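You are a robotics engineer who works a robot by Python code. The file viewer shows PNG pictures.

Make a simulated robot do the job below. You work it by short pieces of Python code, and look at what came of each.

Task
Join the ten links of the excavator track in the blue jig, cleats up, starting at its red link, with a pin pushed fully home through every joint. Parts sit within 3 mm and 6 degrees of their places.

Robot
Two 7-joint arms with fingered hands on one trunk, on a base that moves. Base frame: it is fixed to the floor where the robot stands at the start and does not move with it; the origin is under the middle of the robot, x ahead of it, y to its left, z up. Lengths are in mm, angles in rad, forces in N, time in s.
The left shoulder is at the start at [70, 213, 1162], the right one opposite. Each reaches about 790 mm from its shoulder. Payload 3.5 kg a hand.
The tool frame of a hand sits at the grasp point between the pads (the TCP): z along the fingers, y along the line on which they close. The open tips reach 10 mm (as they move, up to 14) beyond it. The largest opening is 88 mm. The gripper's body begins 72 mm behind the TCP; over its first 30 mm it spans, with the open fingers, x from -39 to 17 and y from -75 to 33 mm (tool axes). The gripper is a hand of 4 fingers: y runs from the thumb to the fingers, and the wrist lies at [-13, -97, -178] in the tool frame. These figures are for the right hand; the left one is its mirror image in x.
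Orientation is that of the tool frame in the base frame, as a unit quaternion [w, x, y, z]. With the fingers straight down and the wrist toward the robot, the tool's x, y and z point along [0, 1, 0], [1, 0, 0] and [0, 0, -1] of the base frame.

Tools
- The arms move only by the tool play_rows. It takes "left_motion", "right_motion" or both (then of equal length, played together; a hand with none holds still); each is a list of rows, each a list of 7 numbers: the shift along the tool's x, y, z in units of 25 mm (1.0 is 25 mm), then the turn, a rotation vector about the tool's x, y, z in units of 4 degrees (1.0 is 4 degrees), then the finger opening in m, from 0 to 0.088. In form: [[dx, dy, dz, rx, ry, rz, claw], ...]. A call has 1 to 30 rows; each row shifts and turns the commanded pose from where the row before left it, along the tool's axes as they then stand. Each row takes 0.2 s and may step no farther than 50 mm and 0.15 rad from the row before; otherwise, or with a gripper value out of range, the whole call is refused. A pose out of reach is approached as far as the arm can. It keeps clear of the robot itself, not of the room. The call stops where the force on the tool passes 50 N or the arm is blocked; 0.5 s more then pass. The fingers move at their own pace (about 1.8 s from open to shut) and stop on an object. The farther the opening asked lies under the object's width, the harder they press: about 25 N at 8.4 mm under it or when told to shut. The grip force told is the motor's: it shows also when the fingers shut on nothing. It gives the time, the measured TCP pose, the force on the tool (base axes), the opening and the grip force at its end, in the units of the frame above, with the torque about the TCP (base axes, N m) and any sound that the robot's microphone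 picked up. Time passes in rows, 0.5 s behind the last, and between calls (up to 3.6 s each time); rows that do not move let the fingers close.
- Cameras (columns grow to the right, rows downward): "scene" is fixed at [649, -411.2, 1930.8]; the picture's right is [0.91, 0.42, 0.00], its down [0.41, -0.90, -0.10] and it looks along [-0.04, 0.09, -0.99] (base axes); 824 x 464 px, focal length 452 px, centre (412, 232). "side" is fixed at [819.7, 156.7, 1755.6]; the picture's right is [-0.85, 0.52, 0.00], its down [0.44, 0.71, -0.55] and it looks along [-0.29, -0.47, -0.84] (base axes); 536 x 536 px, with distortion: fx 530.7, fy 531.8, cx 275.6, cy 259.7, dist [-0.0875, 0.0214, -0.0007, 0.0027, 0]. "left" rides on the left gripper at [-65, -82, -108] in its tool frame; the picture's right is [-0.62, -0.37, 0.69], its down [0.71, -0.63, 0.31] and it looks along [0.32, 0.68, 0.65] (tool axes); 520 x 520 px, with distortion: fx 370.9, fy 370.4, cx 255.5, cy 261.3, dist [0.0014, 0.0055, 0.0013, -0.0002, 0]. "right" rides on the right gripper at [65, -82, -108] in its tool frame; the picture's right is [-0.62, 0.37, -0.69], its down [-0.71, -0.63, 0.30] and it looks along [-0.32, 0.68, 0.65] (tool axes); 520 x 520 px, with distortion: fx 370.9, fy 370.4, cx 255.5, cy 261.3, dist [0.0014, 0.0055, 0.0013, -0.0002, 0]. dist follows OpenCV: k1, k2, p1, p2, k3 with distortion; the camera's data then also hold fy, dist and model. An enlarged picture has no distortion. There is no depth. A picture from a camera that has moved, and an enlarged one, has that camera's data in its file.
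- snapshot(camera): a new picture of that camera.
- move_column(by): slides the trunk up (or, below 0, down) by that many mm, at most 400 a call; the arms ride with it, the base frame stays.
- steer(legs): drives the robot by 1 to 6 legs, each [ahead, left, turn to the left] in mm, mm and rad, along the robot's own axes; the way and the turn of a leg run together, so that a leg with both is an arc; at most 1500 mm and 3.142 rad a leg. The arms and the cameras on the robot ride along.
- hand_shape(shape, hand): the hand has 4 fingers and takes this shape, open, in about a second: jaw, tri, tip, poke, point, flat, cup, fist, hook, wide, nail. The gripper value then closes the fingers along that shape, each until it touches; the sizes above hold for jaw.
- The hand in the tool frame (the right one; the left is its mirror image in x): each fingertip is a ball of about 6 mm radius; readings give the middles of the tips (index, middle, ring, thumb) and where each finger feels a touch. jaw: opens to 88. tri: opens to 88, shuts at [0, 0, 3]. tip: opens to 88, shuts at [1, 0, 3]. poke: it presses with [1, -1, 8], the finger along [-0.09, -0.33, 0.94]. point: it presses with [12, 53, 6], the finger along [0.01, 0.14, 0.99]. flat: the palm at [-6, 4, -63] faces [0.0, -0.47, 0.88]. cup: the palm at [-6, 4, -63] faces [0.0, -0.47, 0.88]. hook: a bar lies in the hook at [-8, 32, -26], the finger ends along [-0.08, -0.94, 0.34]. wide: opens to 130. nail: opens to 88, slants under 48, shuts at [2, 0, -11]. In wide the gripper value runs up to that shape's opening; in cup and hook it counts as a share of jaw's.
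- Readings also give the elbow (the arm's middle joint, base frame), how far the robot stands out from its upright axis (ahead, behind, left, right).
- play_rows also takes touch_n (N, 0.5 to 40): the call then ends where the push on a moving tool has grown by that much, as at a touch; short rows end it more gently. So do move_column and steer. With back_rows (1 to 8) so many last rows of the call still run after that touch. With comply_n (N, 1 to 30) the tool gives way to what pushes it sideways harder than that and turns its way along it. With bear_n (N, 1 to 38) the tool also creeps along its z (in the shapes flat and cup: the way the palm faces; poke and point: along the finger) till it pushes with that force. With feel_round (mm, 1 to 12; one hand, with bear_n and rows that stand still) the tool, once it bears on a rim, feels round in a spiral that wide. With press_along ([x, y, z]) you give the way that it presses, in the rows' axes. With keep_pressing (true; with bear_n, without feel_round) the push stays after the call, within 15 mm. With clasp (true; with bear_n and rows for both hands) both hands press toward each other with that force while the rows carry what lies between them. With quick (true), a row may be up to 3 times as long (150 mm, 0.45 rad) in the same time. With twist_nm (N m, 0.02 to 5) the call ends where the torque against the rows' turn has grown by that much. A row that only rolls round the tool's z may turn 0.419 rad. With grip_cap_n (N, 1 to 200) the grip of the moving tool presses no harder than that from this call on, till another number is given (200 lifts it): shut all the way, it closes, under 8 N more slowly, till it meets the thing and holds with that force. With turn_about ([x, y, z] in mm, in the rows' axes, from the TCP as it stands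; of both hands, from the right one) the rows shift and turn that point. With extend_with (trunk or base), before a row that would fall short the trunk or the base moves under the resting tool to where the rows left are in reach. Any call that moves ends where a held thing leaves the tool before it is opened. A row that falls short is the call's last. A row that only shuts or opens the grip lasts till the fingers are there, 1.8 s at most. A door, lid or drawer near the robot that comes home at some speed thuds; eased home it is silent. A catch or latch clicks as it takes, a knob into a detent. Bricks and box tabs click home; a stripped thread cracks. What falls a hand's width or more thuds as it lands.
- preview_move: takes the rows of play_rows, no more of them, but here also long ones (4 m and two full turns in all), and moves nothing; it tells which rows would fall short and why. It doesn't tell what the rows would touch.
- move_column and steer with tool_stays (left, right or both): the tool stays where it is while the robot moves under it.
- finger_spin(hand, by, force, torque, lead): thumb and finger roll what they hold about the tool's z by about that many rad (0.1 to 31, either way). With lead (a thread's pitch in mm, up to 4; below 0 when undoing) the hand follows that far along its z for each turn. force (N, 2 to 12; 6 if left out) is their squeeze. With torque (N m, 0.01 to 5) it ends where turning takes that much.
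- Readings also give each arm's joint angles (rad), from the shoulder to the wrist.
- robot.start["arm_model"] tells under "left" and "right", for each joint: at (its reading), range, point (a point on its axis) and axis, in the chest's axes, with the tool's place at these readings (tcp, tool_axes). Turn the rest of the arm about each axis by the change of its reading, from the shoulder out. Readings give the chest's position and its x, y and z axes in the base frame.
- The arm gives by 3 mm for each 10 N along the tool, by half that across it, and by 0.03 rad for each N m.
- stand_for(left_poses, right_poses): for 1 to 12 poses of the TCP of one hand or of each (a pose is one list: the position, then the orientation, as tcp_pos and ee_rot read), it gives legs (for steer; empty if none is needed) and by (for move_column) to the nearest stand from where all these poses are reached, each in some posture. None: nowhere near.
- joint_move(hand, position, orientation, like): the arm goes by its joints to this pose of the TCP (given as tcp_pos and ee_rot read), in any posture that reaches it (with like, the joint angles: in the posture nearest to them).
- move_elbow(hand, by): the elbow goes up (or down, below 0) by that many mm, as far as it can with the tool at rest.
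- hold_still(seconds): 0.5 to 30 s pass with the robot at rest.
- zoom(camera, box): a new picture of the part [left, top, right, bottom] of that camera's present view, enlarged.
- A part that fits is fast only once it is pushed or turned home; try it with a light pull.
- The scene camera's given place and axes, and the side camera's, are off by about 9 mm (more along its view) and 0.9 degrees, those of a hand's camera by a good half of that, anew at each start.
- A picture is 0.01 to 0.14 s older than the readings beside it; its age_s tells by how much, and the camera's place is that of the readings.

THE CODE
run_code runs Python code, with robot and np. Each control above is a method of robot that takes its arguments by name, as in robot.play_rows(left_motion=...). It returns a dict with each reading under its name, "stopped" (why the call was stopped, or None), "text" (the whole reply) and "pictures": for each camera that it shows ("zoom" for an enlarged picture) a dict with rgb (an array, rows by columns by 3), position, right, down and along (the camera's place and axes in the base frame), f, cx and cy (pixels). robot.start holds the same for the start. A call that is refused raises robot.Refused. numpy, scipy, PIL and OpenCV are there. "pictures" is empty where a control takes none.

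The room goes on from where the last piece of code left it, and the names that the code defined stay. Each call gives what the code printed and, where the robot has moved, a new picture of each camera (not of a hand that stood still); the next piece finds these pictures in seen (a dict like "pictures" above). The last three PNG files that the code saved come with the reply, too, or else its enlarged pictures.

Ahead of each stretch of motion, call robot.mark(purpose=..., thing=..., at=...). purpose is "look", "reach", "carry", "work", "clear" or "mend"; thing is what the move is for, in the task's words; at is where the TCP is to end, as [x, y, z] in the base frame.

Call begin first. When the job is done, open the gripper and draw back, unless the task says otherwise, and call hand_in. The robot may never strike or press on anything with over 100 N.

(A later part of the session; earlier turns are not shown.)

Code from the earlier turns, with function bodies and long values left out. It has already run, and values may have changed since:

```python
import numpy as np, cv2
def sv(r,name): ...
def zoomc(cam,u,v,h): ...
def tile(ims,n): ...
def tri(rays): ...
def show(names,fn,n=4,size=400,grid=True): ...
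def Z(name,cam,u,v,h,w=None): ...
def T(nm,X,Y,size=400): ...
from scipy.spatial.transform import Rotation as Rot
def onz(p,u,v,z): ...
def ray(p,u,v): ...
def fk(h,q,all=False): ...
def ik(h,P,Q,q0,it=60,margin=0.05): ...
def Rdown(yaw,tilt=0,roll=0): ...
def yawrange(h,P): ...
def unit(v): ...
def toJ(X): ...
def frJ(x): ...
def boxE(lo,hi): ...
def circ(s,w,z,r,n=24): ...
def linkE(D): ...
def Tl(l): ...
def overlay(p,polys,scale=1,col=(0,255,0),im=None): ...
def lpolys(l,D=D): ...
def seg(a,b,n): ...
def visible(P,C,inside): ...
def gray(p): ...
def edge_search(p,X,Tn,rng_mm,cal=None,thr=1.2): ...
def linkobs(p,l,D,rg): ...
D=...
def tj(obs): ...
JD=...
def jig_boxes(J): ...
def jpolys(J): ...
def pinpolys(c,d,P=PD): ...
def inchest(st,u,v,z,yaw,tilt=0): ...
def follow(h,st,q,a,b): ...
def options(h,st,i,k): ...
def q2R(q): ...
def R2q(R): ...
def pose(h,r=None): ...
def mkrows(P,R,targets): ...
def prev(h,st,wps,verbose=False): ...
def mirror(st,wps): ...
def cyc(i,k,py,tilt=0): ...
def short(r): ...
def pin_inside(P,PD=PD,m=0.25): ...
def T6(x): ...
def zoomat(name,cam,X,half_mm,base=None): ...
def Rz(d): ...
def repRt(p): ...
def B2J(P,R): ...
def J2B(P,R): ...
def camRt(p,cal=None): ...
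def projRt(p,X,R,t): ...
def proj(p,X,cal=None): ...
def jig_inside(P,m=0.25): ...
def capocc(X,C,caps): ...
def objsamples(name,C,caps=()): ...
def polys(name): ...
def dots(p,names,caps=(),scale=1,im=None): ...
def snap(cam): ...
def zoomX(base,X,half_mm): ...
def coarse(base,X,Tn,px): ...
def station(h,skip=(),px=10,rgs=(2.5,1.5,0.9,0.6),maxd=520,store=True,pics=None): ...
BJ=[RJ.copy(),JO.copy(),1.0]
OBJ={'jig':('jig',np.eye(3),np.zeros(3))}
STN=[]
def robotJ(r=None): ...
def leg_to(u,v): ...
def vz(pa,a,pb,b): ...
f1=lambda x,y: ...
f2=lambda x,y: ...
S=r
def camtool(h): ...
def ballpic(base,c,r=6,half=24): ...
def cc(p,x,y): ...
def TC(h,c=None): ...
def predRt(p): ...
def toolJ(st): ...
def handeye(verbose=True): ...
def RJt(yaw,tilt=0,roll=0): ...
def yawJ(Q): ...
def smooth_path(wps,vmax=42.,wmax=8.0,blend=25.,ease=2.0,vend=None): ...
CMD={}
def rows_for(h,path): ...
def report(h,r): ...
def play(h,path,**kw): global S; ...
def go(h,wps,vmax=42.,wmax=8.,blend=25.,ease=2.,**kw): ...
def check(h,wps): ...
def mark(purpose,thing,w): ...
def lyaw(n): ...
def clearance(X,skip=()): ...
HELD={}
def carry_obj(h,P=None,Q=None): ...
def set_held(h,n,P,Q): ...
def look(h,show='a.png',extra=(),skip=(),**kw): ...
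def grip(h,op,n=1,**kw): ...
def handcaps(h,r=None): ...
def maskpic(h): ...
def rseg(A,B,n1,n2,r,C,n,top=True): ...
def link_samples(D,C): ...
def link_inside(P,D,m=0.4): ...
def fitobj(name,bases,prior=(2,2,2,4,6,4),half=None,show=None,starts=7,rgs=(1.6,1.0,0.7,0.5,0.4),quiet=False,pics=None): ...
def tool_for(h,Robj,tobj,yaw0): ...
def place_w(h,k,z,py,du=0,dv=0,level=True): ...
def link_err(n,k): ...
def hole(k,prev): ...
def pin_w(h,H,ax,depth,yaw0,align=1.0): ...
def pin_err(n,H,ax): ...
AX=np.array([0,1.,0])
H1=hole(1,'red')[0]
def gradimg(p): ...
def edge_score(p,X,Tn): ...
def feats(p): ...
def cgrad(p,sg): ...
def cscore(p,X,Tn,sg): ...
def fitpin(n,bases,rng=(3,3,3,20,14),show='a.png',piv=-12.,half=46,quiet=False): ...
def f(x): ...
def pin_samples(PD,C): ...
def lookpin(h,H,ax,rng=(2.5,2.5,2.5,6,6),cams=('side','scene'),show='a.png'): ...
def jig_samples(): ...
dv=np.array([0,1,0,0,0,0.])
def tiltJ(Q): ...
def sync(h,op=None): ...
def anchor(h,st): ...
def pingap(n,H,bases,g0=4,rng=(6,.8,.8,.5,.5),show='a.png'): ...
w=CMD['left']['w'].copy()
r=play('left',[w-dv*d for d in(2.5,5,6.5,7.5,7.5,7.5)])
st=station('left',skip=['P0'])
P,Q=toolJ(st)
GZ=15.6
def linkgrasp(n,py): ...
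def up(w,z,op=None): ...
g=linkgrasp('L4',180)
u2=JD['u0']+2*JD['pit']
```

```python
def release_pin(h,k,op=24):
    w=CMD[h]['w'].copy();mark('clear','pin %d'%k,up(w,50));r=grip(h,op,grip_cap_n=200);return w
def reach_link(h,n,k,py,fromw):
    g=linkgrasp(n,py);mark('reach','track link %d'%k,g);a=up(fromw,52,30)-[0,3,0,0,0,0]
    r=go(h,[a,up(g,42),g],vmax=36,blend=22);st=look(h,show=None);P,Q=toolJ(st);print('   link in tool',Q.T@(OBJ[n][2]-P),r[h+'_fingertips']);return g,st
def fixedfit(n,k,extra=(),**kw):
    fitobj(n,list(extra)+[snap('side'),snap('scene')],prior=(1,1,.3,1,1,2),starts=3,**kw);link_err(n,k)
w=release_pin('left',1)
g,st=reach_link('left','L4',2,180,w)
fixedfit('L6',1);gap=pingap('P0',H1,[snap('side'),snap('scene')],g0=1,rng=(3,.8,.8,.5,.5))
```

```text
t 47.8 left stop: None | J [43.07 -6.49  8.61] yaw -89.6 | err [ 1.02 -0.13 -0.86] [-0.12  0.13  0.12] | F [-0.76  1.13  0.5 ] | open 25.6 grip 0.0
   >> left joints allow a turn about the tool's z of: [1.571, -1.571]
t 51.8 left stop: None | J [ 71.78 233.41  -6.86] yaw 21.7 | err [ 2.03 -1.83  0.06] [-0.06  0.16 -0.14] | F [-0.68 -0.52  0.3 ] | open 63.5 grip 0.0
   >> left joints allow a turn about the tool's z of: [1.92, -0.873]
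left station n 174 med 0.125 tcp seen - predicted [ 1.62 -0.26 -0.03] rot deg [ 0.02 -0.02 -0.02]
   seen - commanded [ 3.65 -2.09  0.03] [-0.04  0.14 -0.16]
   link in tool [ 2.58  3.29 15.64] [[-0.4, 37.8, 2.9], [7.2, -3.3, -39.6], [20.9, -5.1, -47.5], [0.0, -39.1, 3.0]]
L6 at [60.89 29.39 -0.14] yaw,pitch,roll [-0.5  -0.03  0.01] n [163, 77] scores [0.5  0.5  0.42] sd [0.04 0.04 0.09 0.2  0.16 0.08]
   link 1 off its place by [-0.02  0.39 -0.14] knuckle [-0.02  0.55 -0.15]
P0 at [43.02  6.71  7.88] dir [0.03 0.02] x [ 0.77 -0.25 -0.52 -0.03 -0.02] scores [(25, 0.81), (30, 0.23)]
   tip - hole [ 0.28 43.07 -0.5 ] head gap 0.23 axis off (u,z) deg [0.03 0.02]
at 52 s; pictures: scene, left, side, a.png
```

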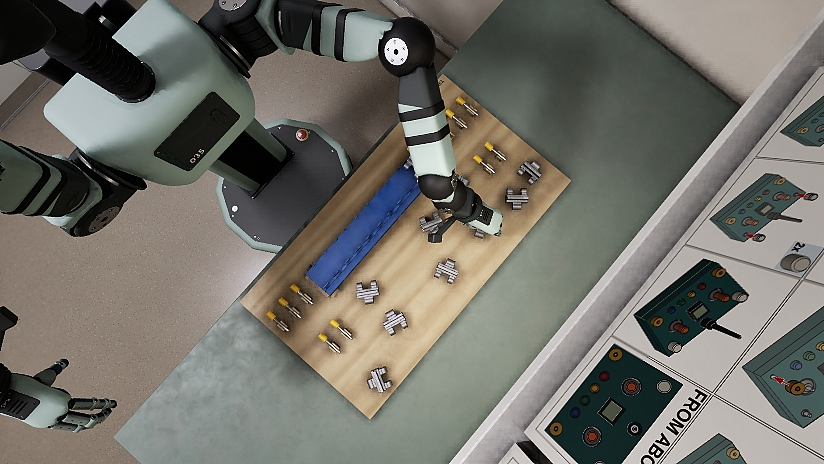

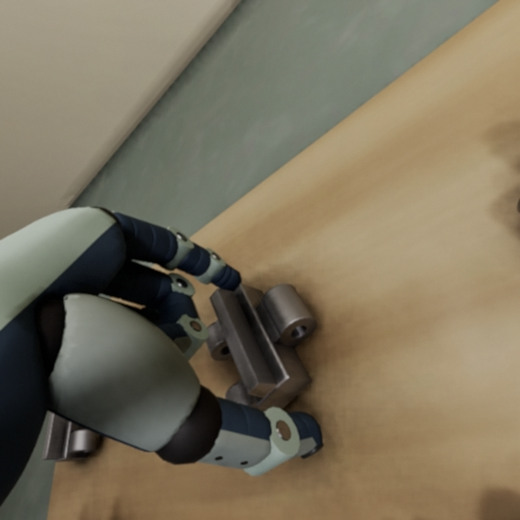

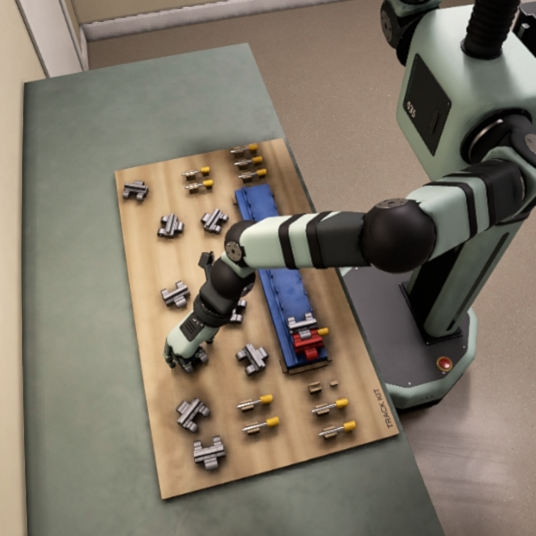

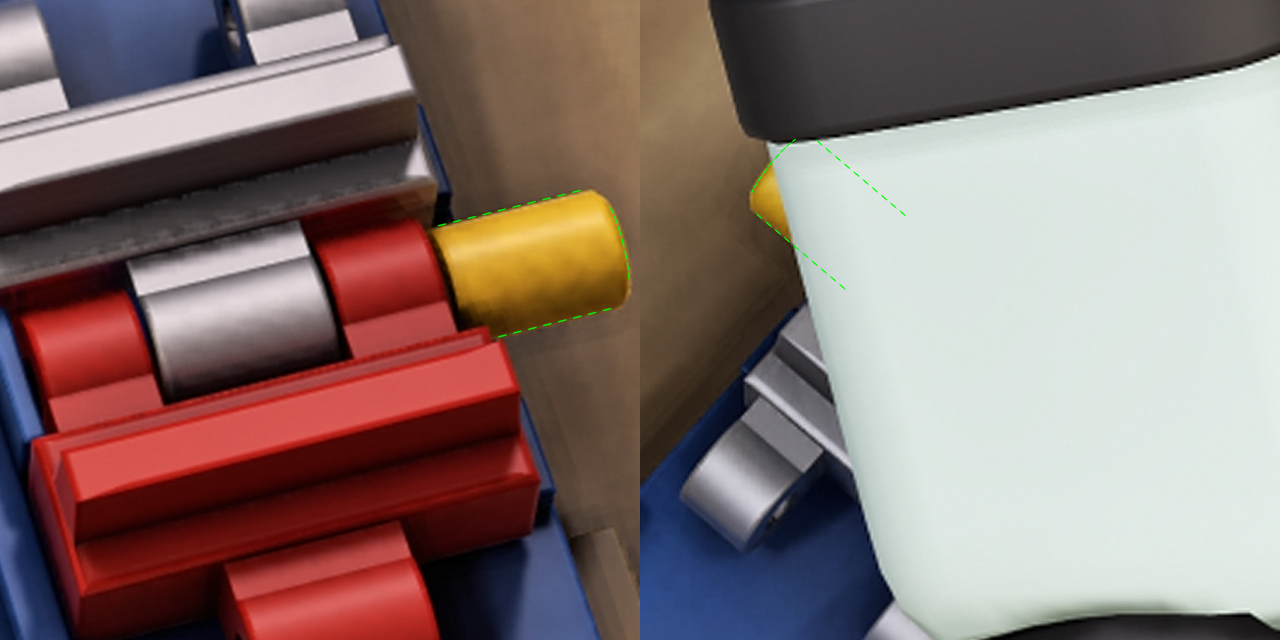

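```python
for s_ in STN:s_.pop('W',None)
handeye(30);anchor('left',st)
def close_link(h,n,g):
    g=np.array(g,float);w=CMD[h]['w'];rows=[]
    if np.linalg.norm(w[:3]-g[:3])>1.2:rows=[[*g[:5],60]]
    else:g[:5]=w[:5]
    r=play(h,rows+[[*g[:5],41]]*3);st=station(h,skip=[n]) if False else None
    P,Q=J2B(CMD[h]['w'][:3],np.eye(3))[0],None
    HELD[h]=(n,RJt(g[3]).T@OBJ[n][1],np.array([0,0,GZ]));return r
r=close_link('left','L4',g);print(r['left_fingertips'])
```

```text
left cam in tool [ -72.2   -81.22 -105.78] rot [-0.2  -0.36 -0.15]
right cam in tool [  66.45  -83.47 -110.22] rot [-0.18 -0.11  0.21]
sd [0.56 0.45 0.58 0.43 0.25 0.44 1.55 1.39 1.52 0.79 0.67 0.76 0.38 0.38 0.63 0.17 0.17 0.61 0.58]
BJ [ 542.99 -112.44  892.09] [-106.73    0.04   -0.03] scale 0.9909 epochs [-0.17 -0.63  0.22 -0.39  0.09  0.4 ]
[[-0.01 -0.12  0.26  0.12  0.06 -0.  ]
 [-0.01 -0.01  0.03 -0.01  0.   -0.01]
 [-0.15  0.17  0.23 -0.1  -0.05 -0.01]
 [-0.4   2.16 -0.26 -0.18 -0.12  0.01]
 [-0.35  0.28  0.2  -0.03 -0.09  0.02]
 [ 0.43  0.09 -0.65 -0.21 -0.05  0.08]
 [-0.08 -0.01  0.3   0.01  0.08  0.07]
 [-0.04 -0.15  0.11 -0.07  0.05 -0.04]
 [-0.12 -0.87  0.54 -0.03  0.01  0.01]
 [ 0.28 -0.1   0.14  0.01  0.03  0.06]
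 [ 0.53  0.93  0.58  0.07 -0.07  0.01]
 [-0.11  0.19 -0.02 -0.05  0.06 -0.04]
 [ 0.19  0.59 -0.    0.18 -0.08 -0.04]
 [ 0.06  0.83  1.75  0.08  0.08  0.03]
 [ 0.16 -0.16 -1.27  0.14  0.06 -0.09]
 [ 0.08  1.   -0.7  -0.02  0.03 -0.02]
 [-1.26 -0.97  0.47  0.03  0.   -0.05]
 [-1.16 -0.8   0.29  0.02  0.04  0.07]
 [-0.37 -1.18  0.15 -0.04 -0.09  0.02]
 [-0.23  0.73  0.15 -0.09  0.05 -0.04]
 [ 0.46  0.7   0.5  -0.01 -0.08  0.01]
 [ 0.11  0.49  0.33  0.02 -0.13  0.01]
 [ 0.38 -0.53 -1.51  0.23 -0.05 -0.  ]
 [ 0.9  -0.75 -1.07  0.2  -0.02 -0.03]
 [-0.07  0.08 -0.99  0.09 -0.03 -0.05]
 [ 0.48 -1.04  0.14  0.02 -0.06 -0.01]]
   seen - commanded [-0.54  0.55  0.03] [ 0.05 -0.07 -0.19]
t 53.9 left stop: None | J [ 70.93 236.41  -7.11] yaw 21.8 | err [ 1.19  1.17 -0.18] [ 0.12  0.17 -0.03] | F [ 0.36 -0.52 -0.7 ] | open 44.2 grip 7.0
   >> left_touch: [[0.1, 24.9, 2.8], -, -, [-0.3, -25.7, 3.4]]
   >> left joints allow a turn about the tool's z of: [1.745, -0.873]
[[0.2, 28.8, 2.5], [6.0, -2.9, -47.9], [21.3, -5.3, -52.9], [0.2, -29.7, 2.3]]
at 54 s; pictures: scene, left, side
```

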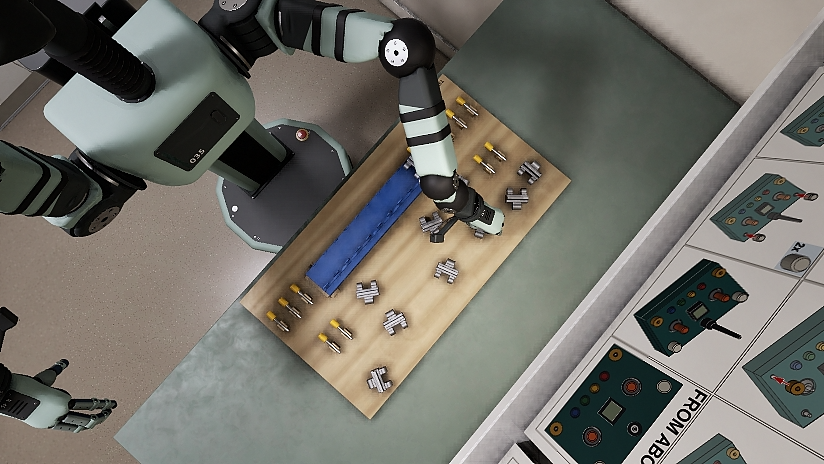

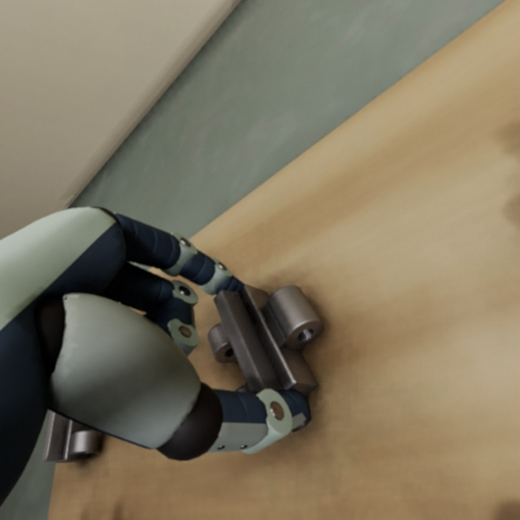

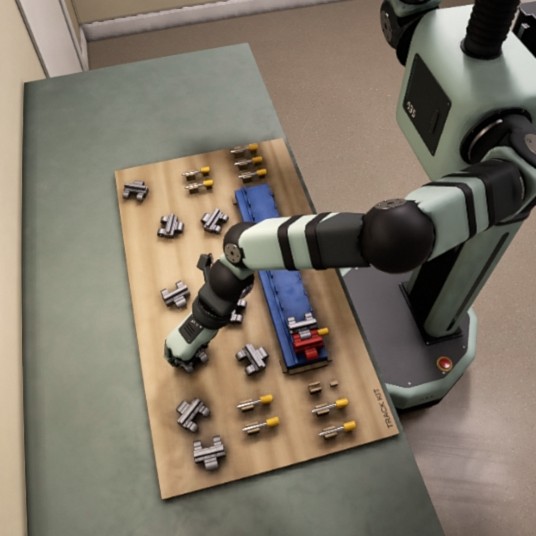

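```python
def flat_held(h,n):
    st=station(h,skip=[],store=False);P0,Q0=toolJ(st)
    return st
PREV={1:'red',2:'L6'}
def target(k):
    _,R,t=OBJ[PREV[k]];hv=(t+R@[D['p'],0,0])[1];return 0.5*(hv-29.0)*1.3
def carry_link(h,n,k,py,hz=19.5):
    w=CMD[h]['w'].copy();pw=place_w(h,k,hz,py,dv=target(k));mark('carry','track link %d'%k,place_w(h,k,0,py))
    r=go(h,[up(w,48),up(pw,70),pw],vmax=36,blend=22);print(r[h+'_fingertips'],r[h+'_joint angles'])
    st=look(h,extra=('side','scene'),half=45,prior=(2,1.2,1.2,2,5,2));link_err(n,k);return st
st=carry_link('left','L4',2,180);print(target(2))
```

```text
t 59.1 left stop: None | J [96.42 31.31 37.22] yaw 179.7 | err [-0.78  2.15  2.12] [-0.16  0.1  -0.26] | F [ 0.91 -0.25 -0.7 ] | open 43.8 grip 7.8
   >> left_touch: [[0.3, 24.6, 4.3], -, -, [0.8, -25.0, 2.5]]
   >> left joints allow a turn about the tool's z of: [6.283, -0.698]
[[-0.4, 28.0, 3.5], [6.3, -2.1, -49.1], [21.1, -4.0, -55.5], [0.2, -29.7, 2.3]] [2.072, 0.194, 0.534, 1.414, 1.25, -1.178, 2.358]
left station n 552 med 0.143 tcp seen - predicted [ 1.34 -1.12 -0.11] rot deg [0.02 0.23 0.03]
   seen - commanded [0.57 1.03 2.01] [-0.14  0.33 -0.23]
L4 at [97.82 31.12 22.24] yaw,pitch,roll [-0.12  0.58  0.58] n [142, 96, 0] scores [0.49 0.49 0.49 0.48] sd [0.07 0.07 0.12 0.29 0.21 0.11]
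   in tool [ 0.14 -0.97 14.87]
   link 2 off its place by [ 0.71  2.03 22.23] knuckle [ 0.71  2.07 22.42]
0.15244527226115512
at 59 s; pictures: scene, left, side, a.png
```

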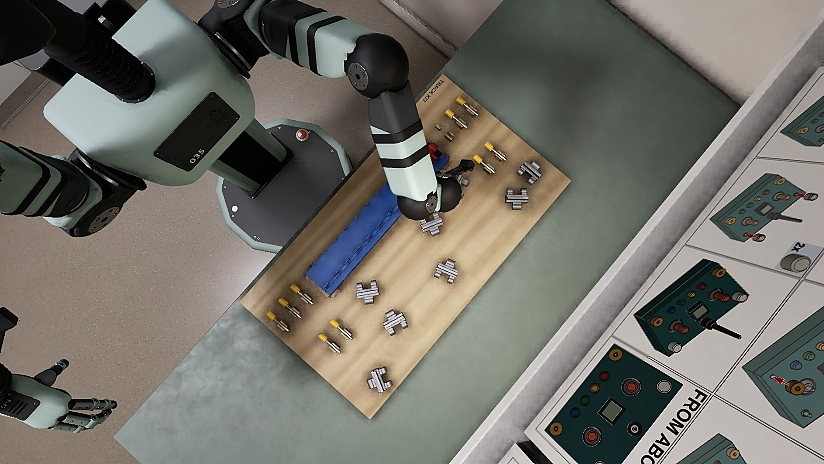

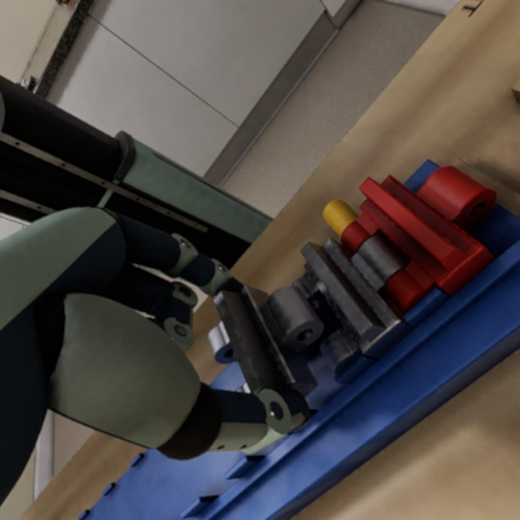

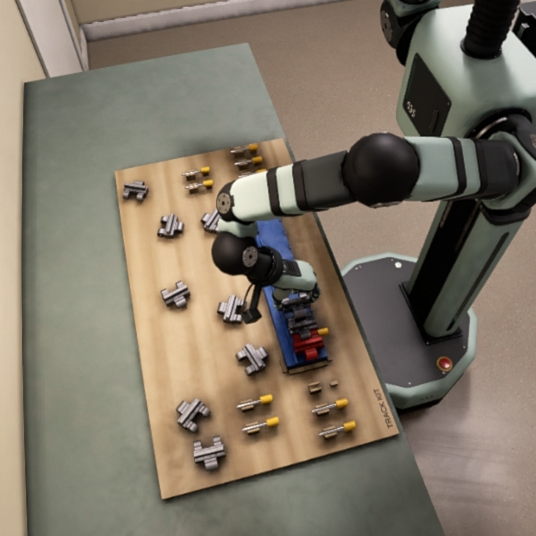

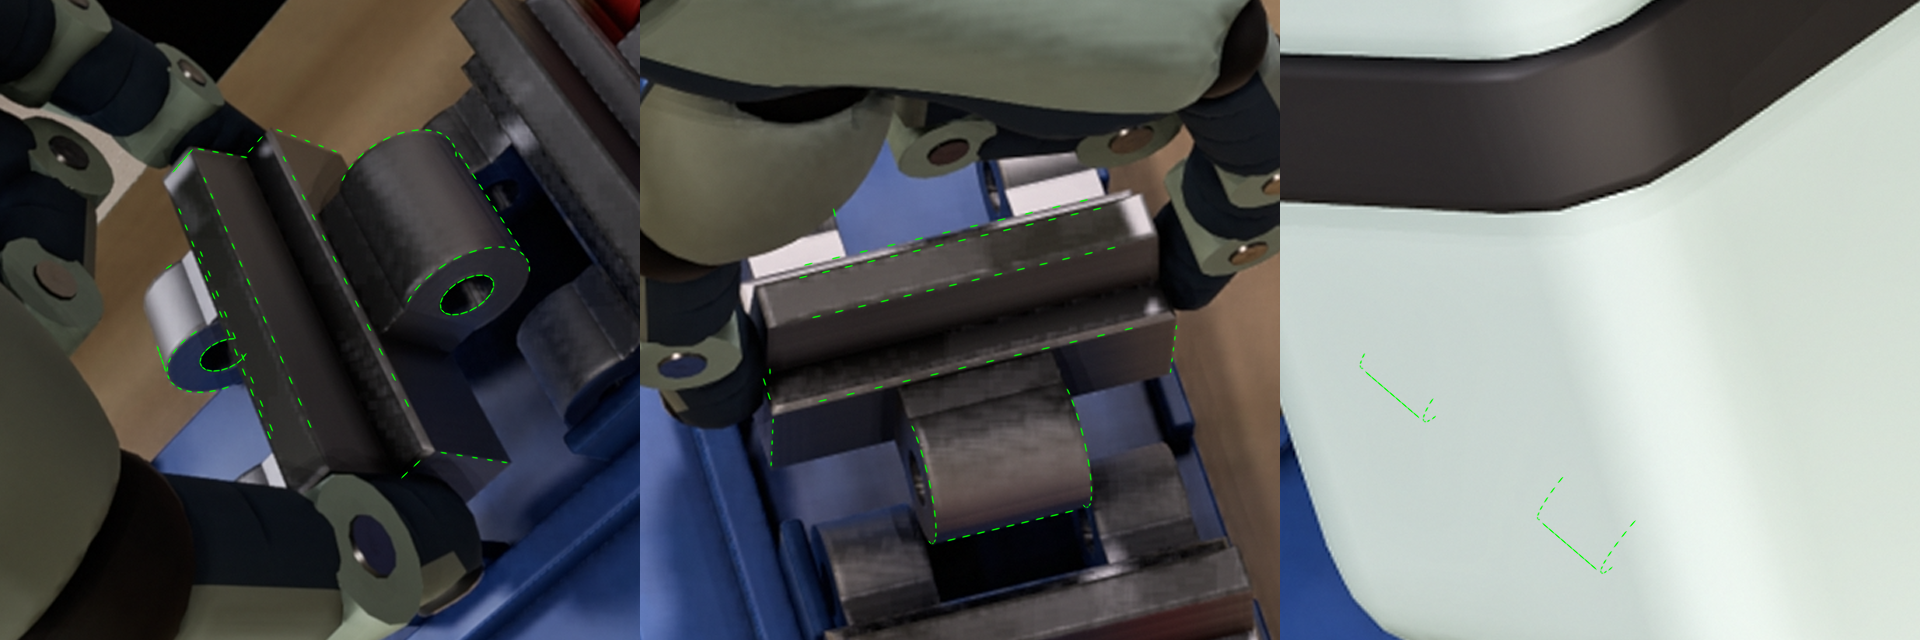

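```python
def trim_link(h,n,k,py,z=16.8,**kw):
    a=place_w(h,k,z,py,dv=target(k));w=CMD[h]['w'].copy();m=a.copy();m[2]=w[2]+(a[2]-w[2])*0.45
    r=play(h,[m,a]);st=look(h,extra=('side','scene'),half=45,prior=(1,1,1,1.5,4,1.5),**kw);return link_err(n,k)
e=trim_link('left','L4',2,180)
```

```text
t 60.5 left stop: None | J [96.75 28.14 30.66] yaw 179.7 | err [-0.25 -0.15 -1.01] [ 0.07 -0.68 -0.15] | F [ 0.15 -0.16 -0.8 ] | open 43.8 grip 7.7
   >> left_touch: [[0.0, 25.1, 4.2], -, -, [-0.9, -24.7, 3.2]]
   >> left joints allow a turn about the tool's z of: [6.283, -0.698]
left station n 546 med 0.120 tcp seen - predicted [ 0.12 -0.52 -0.05] rot deg [-0.07  0.16  0.01]
   seen - commanded [-0.13 -0.67 -1.06] [ 0.   -0.53 -0.14]
L4 at [97.26 28.48 15.68] yaw,pitch,roll [-0.07 -0.38  0.33] n [146, 95, 0] scores [0.5 0.5 0.5 0.5] sd [0.08 0.07 0.12 0.26 0.21 0.13]
   in tool [ 0.19 -0.87 14.94]
   link 2 off its place by [ 0.   -0.57 15.68] knuckle [ 0.   -0.54 15.56]
at 61 s; pictures: scene, left, side, a.png
```

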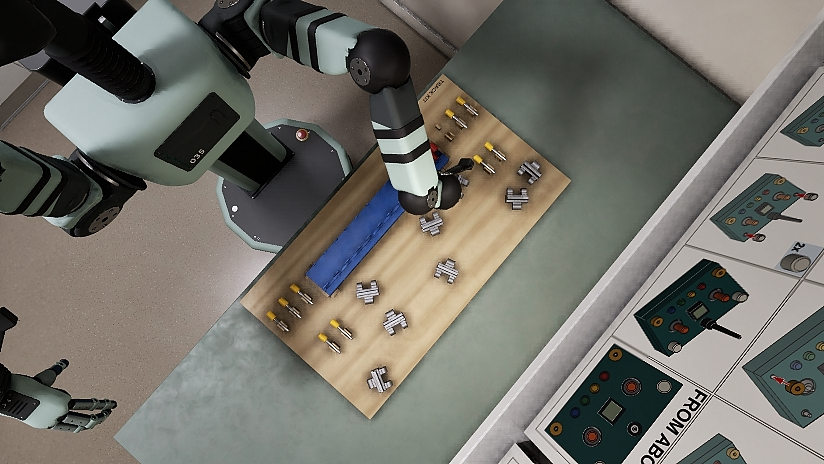

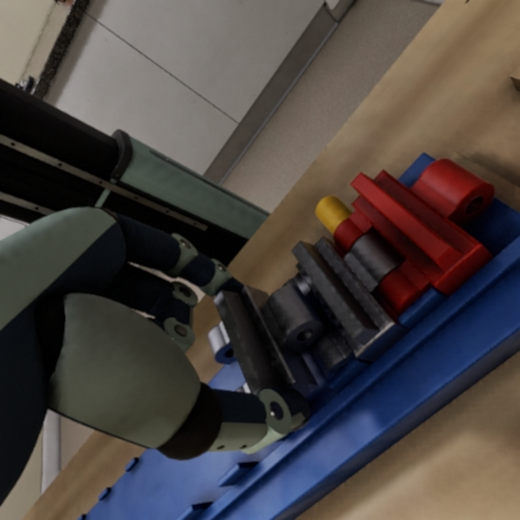

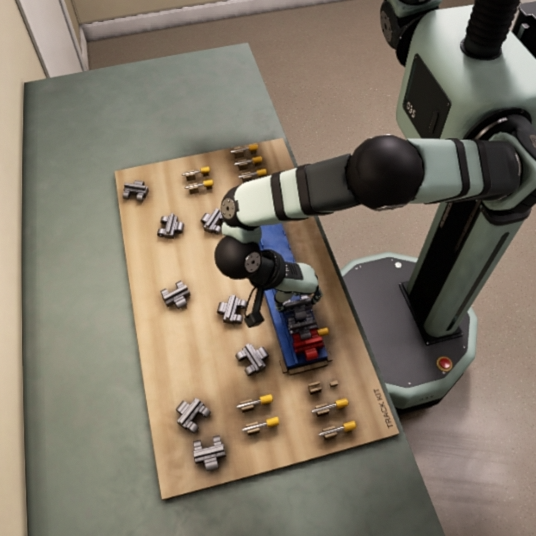

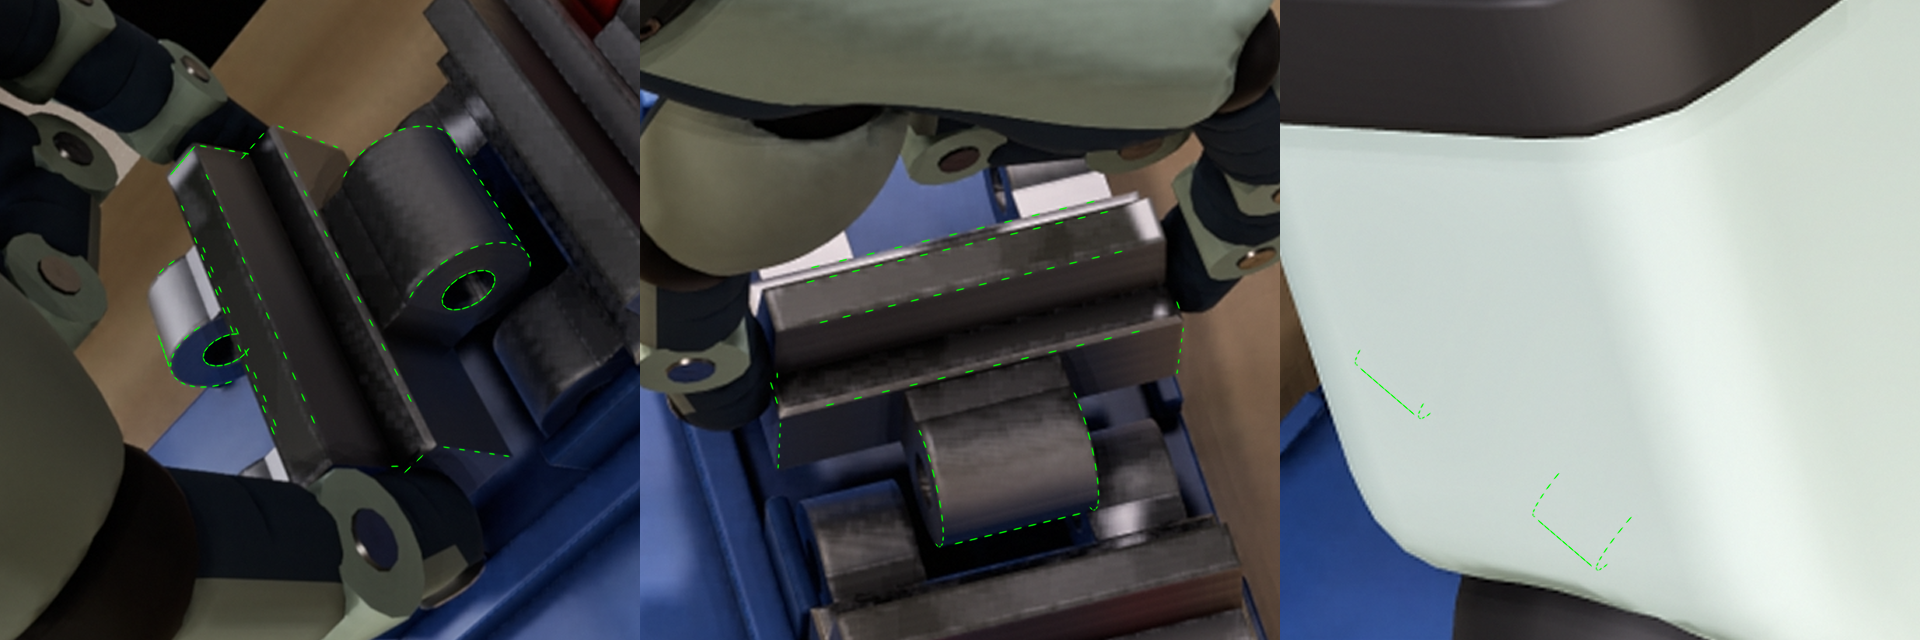

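```python
def seat_link(h,n,k,py,bias=0.,du=0.):
    z0=OBJ[n][2][2];a=place_w(h,k,z0-1.0,py,du=du,dv=target(k)+bias);b=place_w(h,k,-1.2,py,du=du,dv=target(k)+bias)
    r=play(h,[a]+[a+(b-a)*t for t in(0.12,0.28,0.48,0.68,0.86,1.0)],touch_n=5)
    st=look(h,extra=('side','scene'),half=45,prior=(1.2,1,1.5,2,5,1.5));return link_err(n,k)
e=seat_link('left','L4',2,180,bias=-0.1)
```

```text
t 62.2 left stop: None | J [95.51 29.14 15.32] yaw -179.7 | err [-1.4   0.9   1.59] [-0.18  0.08  0.49] | F [-1.08 -0.22  1.9 ] | open 43.8 grip 7.5
   >> left_touch: [[0.5, 23.6, 4.4], -, -, [-0.5, -25.3, 3.3]]
   >> left joints allow a turn about the tool's z of: [6.283, -0.698]
left station n 560 med 0.129 tcp seen - predicted [ 0.78 -1.25 -0.13] rot deg [ 0.16  0.21 -0.07]
   seen - commanded [-0.62 -0.34  1.46] [-0.02  0.29  0.42]
L4 at [96.48 28.83  0.37] yaw,pitch,roll [ 0.39  0.13 -0.36] n [103, 72, 0] scores [0.49 0.48 0.48 0.48] sd [0.1  0.09 0.14 0.27 0.21 0.11]
   in tool [ 0.17 -0.94 14.83]
   link 2 off its place by [-0.7  -0.12  0.37] knuckle [-0.7  -0.24  0.41]
at 62 s; pictures: scene, left, side, a.png
```

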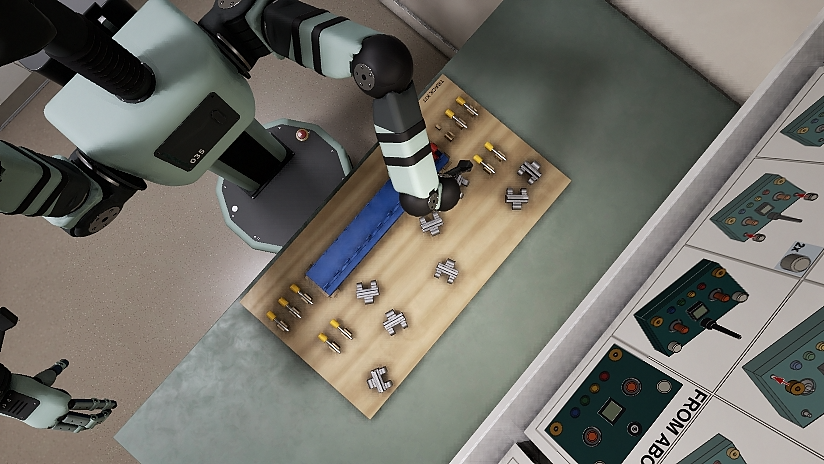

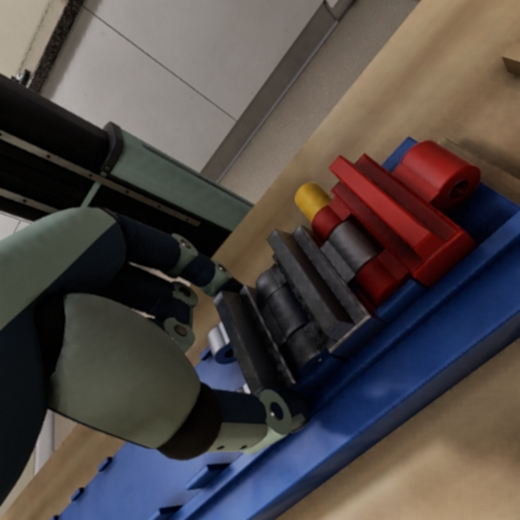

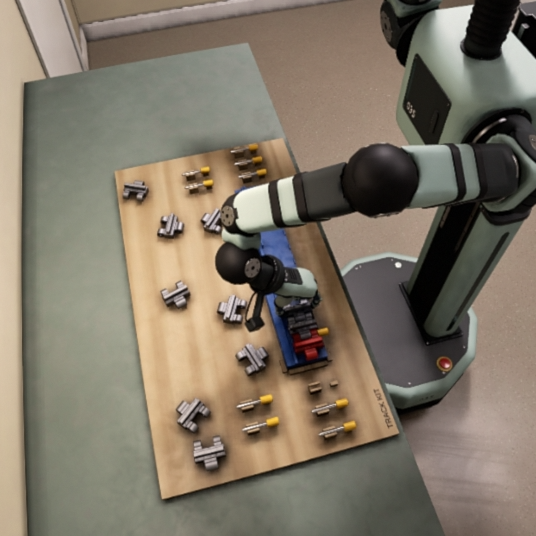

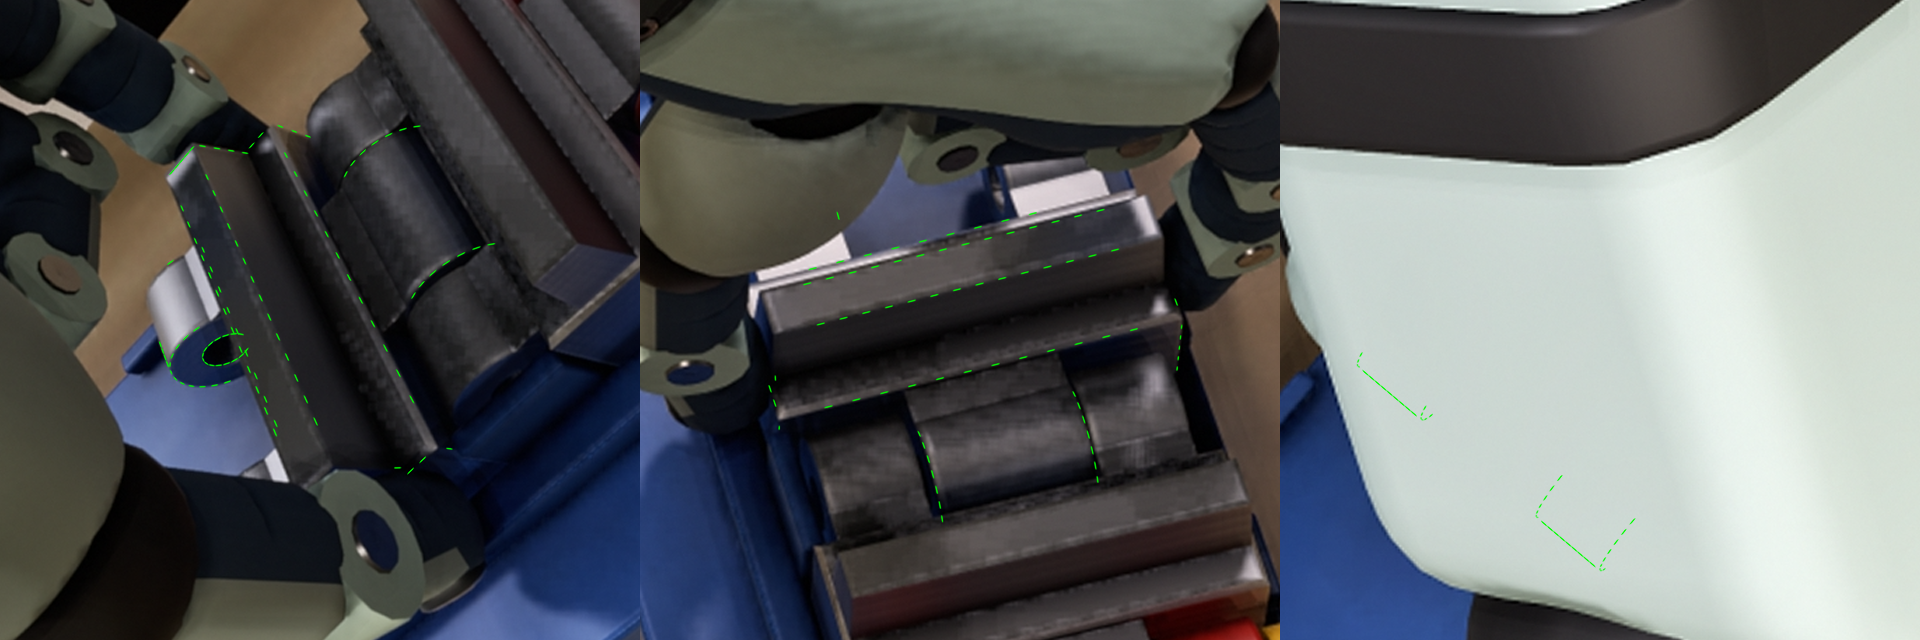

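```python
lib10=r'''
EST={}
def rv(R): return Rot.from_matrix(R).as_rotvec()
def Rv(v): return Rot.from_rotvec(v).as_matrix()
def est_init(h):
    P,Q=B2J(*CMD[h]['B']);EST[h]=dict(P=P,Q=Q,dP=np.zeros(3),dr=np.zeros(3),n=0,nr=0)
def setw(h,P,Q):
    w=CMD[h]['w'];y=w[3]+((yawJ(Q)-w[3]+180)%360-180);CMD[h]['w']=np.r_[P,y,tiltJ(Q),w[5]]
def anchor(h,st,free=None):
    P,Q=toolJ(st);E=EST[h];w=CMD[h]['w']
    if free is None:free=np.linalg.norm(S[h+'_ft_force'])<1.7 and E.get('moved',True)
    print('   seen - aimed',P-w[:3],np.degrees(rv(Q@RJt(w[3],w[4]).T)),'| seen - est.cmd',P-E['P'],'free' if free else '')
    if free:
        E['P']=E['P']+(P-E['P'])*max(1/(E['n']+1),.25);E['Q']=Rv(rv(Q@E['Q'].T)*max(1/(E['nr']+1),.15))@E['Q'];E['n']+=1;E['nr']+=1;E['moved']=False
    E['dP']=P-E['P'];E['dr']=rv(Q@E['Q'].T);setw(h,P,Q)
def play(h,path,fade=False,**kw):
    global S
    path=np.atleast_2d(np.array(path,float));E=EST[h];N=len(path)
    f=1-np.clip((np.arange(N)+1)/(0.7*N),0,1) if fade else np.ones(N)
    T_=[(w[:3]-k*E['dP'],Rv(-k*E['dr'])@RJt(w[3],w[4]),w[5]) for w,k in zip(path,f)]
    if fade:E['dP']=np.zeros(3);E['dr']=np.zeros(3)
    for i in range(0,N,30):
        tg=[(*J2B(P,Q),g) for P,Q,g in T_[i:i+30]];r=robot.play_rows(**{h+'_motion':mkrows(*J2B(E['P'],E['Q']),tg)},**kw);S=r
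        CMD[h]['w']=path[i:i+30][-1].copy();E['P'],E['Q']=T_[i:i+30][-1][:2];E['moved']=True;report(h,r)
        if r['stopped']:
            P,Q=B2J(*pose(h));setw(h,P,Q)
            if np.linalg.norm(rv(Q@E['Q'].T))>0.02:E['Q']=Q;E['nr']=0
            E['P']=P;E['n']=0;E['dP']=np.zeros(3);break
    CMD[h]['B']=J2B(E['P'],E['Q'])
    return r
def go(h,wps,vmax=42.,wmax=8.,blend=25.,ease=2.,fade=None,**kw):
    path=smooth_path([CMD[h]['w']]+list(wps),vmax,wmax,blend,ease)
    if fade is None:fade=np.linalg.norm(path[-1,:3]-CMD[h]['w'][:3])>50
    return play(h,path,fade=fade,**kw)
def report(h,r):
    P,Q=B2J(*pose(h,r));w=CMD[h]['w']
    print('t %.1f'%r['time_s'],h,'| J',P,'yaw %.1f'%yawJ(Q),'| err',P-w[:3],'| F',BJ[0].T@np.array(r[h+'_ft_force']),'| open',r[h+'_gripper_width'],'grip',r[h+'_finger_force'],'| tips',r[h+'_fingertips'][0],r[h+'_fingertips'][3])
    known=('time_s','left_','right_','trunk travel','robot x','stands out','chest ','left joints allow','right joints allow')
    for l in r['text'].split('\n'):
        if not l.startswith(known) or 'touch' in l:print('   >>',l)
PZ=1.7;PG=12.0
def pingrasp(pn,yaw):
    t=OBJ[pn][2];return np.array([t[0],t[1]-PG,t[2]+PZ,yaw,0,26.])
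def release_link(h,n,k):
    HELD.pop(h,None);w=CMD[h]['w'].copy();mark('clear','track link %d'%k,up(w,48));r=grip(h,59)
    st=station(h,skip=[n]);anchor(h,st);return st
def reach_pin(h,pn,k,yaw):
    g=pingrasp(pn,yaw);w=CMD[h]['w'].copy();mark('reach','pin %d'%k,g)
    r=go(h,[up(w,50),up(g,44),g],vmax=34,blend=18);st=look(h,show=None,skip=[PREV.get(k+1,'')]);P,Q=toolJ(st);print('   pin in tool',Q.T@(OBJ[pn][2]-P));return g,st
'''
open('lib10.txt','w').write(lib10);exec(lib10)
est_init('left');PREV[3]='L4'
st=release_link('left','L4',2)
g,st=reach_pin('left','P1',2,90)
fixedfit('L4',2,show='a.png')
```

```text
t 63.7 left | J [95.74 29.42 14.92] yaw -179.8 | err [-0.55  1.53 -0.28] | F [-0.3 -0.4  0.2] | open 62.4 grip 0.0 | tips [0.4, 35.7, 3.9] [-0.2, -36.7, 3.5]
left station n 564 med 0.124 tcp seen - predicted [ 0.84 -1.19 -0.26] rot deg [0.04 0.17 0.03]
   seen - aimed [ 0.3   0.34 -0.53] [ 0.02 -0.01  0.  ] | seen - est.cmd [ 0.3   0.34 -0.53] free
t 68.0 left | J [-85.13   2.97  -5.79] yaw 89.8 | err [ 1.16  1.61 -2.09] | F [-0.17  0.57 -0.9 ] | open 22.8 grip 0.0 | tips [-1.1, 17.6, 3.8] [0.3, -20.3, 3.0]
left station n 144 med 0.151 tcp seen - predicted [-0.54 -0.52  1.39] rot deg [ 0.13 -0.12 -0.04]
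   seen - aimed [ 0.62  1.09 -0.7 ] [-0.04 -0.42 -0.21] | seen - est.cmd [ 0.62  1.09 -0.7 ] free
   pin in tool [-10.91   0.67   0.99]
L4 at [97.04 28.9  -0.26] yaw,pitch,roll [ 0.2   0.05 -0.17] n [162, 163] scores [0.63 0.5  0.49] sd [0.03 0.03 0.07 0.18 0.14 0.07]
   link 2 off its place by [-0.15 -0.07 -0.26] knuckle [-0.15 -0.14 -0.24]
at 68 s; pictures: scene, left, side, a.png
```

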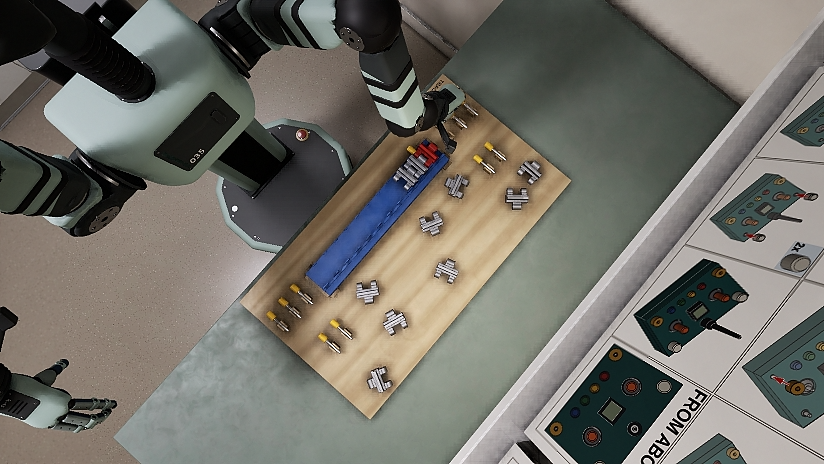

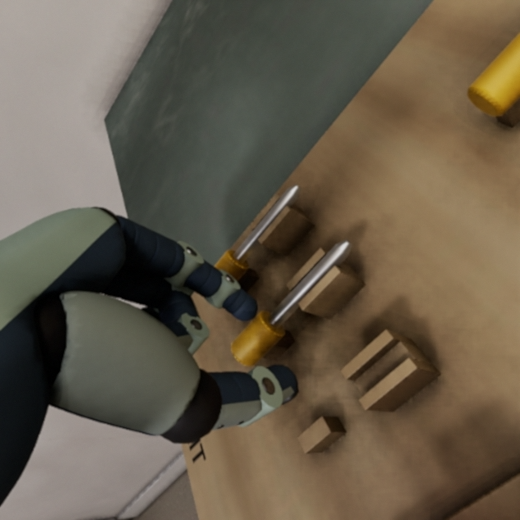

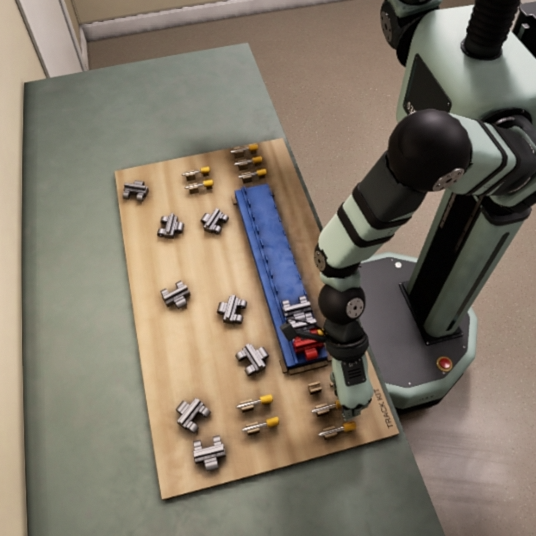

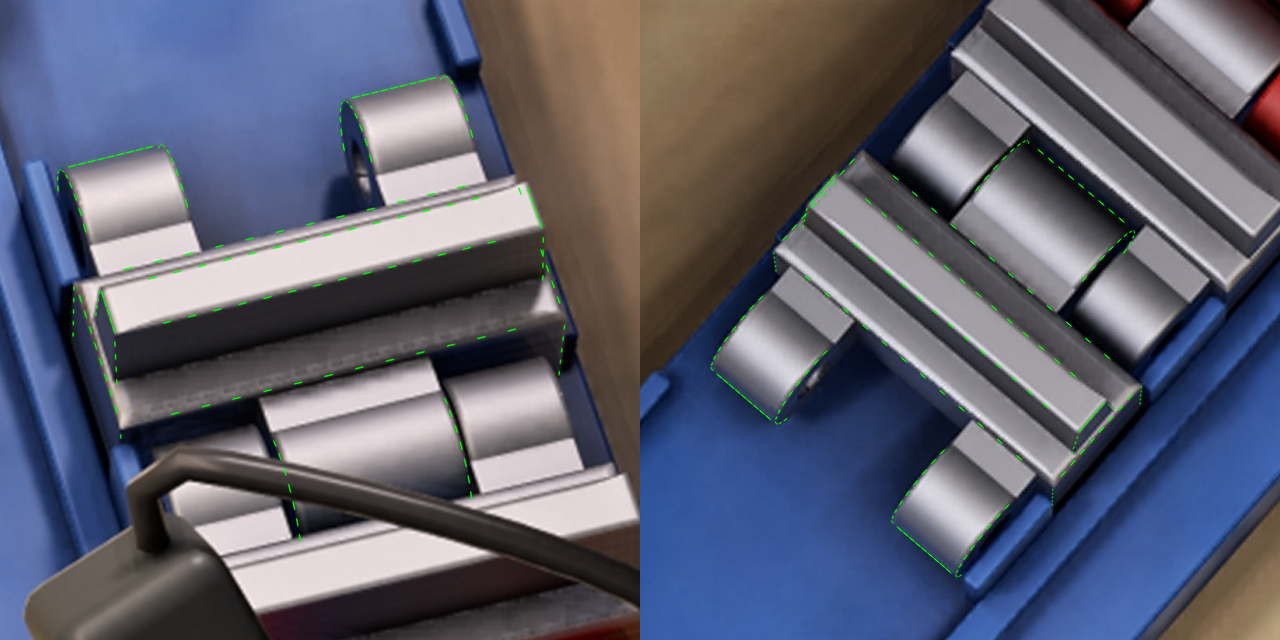

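```python
def close_pin(h,pn,g,cap=8):
    g=np.array(g,float);w=CMD[h]['w']
    g[1]-=0.6 if g[3]*(1 if h=='left' else -1)>0 else -0.3
    if np.linalg.norm(w[:3]-g[:3])<0.9:g[:5]=w[:5]
    r=play(h,[[*g[:5],20]]+[[*g[:5],0]]*4,grip_cap_n=cap)
    st=station(h,skip=[pn]);anchor(h,st);fitpin(pn,[st['pics'][0],snap('side'),snap('scene')],rng=(1.5,1.5,1,3,3),show='b.png');set_held(h,pn,*toolJ(st));return st
def carry_pin(h,pn,k,yaw,route=None,depth=-4):
    H=hole(k,PREV[k])[0];w=CMD[h]['w'].copy();a=pin_w(h,H,AX,depth,yaw,0);mark('carry','pin %d'%k,a)
    sg=np.sign(a[0]-w[0]);back=a[1]-22
    wp=route or [up(w,20),[w[0]+sg*10,back,19,yaw,0,0],[a[0],back,a[2],yaw,0,0]]
    r=go(h,list(wp)+[a],vmax=28,blend=16);st=lookpin(h,H,AX,rng=(2.5,2.5,2.5,10,8));return H,st
st=close_pin('left','P1',g)
H,st=carry_pin('left','P1',2,90)
```

```text
t 70.3 left | J [-87.04   0.92  -5.09] yaw 89.8 | err [-0.76  0.16 -1.38] | F [ 0.63 -0.02 -0.6 ] | open 10.2 grip 7.8 | tips [-0.9, 10.3, 3.8] [0.1, -10.1, 1.7]
   >> left_touch: [[-0.5, 5.7, 1.8], -, -, [-0.2, -5.4, 1.2]]
left station n 64 med 0.071 tcp seen - predicted [ 0.08 -0.59  0.17] rot deg [-0.19 -0.05 -0.17]
   seen - aimed [-0.67 -0.43 -1.21] [ 0.06 -0.05 -0.35] | seen - est.cmd [-0.36  0.11 -1.56] free
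P1 at [-86.56  13.71  -4.73] dir [ 0.71 -1.09] x [ 0.36  0.42  0.9  -0.71  1.09] scores [(62, 0.47), (56, 0.48), (59, 0.45)]
   in tool [-13.39  -0.32  -0.17]
t 73.2 left | J [ 78.11 -52.81   6.9 ] yaw 89.8 | err [-0.13  0.78 -2.2 ] | F [-0.32  1.05  0.3 ] | open 10.2 grip 8.2 | tips [-0.9, 10.3, 3.8] [0.1, -10.1, 1.7]
   >> left_touch: [[-1.6, 6.0, 2.0], -, -, [0.4, -5.5, 0.9]]
left station n 569 med 0.157 tcp seen - predicted [ 0.3  -0.55  1.12] rot deg [-0.19  0.01  0.19]
   seen - aimed [ 0.16  0.22 -1.08] [-0.29  0.07  0.02] | seen - est.cmd [ 0.16  0.22 -1.08] free
P1 at [ 78.76 -40.31   8.58] dir [ 1.11 -1.48] x [-0.35  0.12  0.45 -0.77  0.03] scores [(61, 0.55), (56, 0.35), (62, 0.5)]
   in tool [-13.05  -0.36  -0.63]
   tip - hole [ 0.76 -4.13 -0.94] head gap 47.40 axis off (u,z) deg [ 1.11 -1.48]
at 73 s; pictures: scene, left, side, b.png, a.png
```

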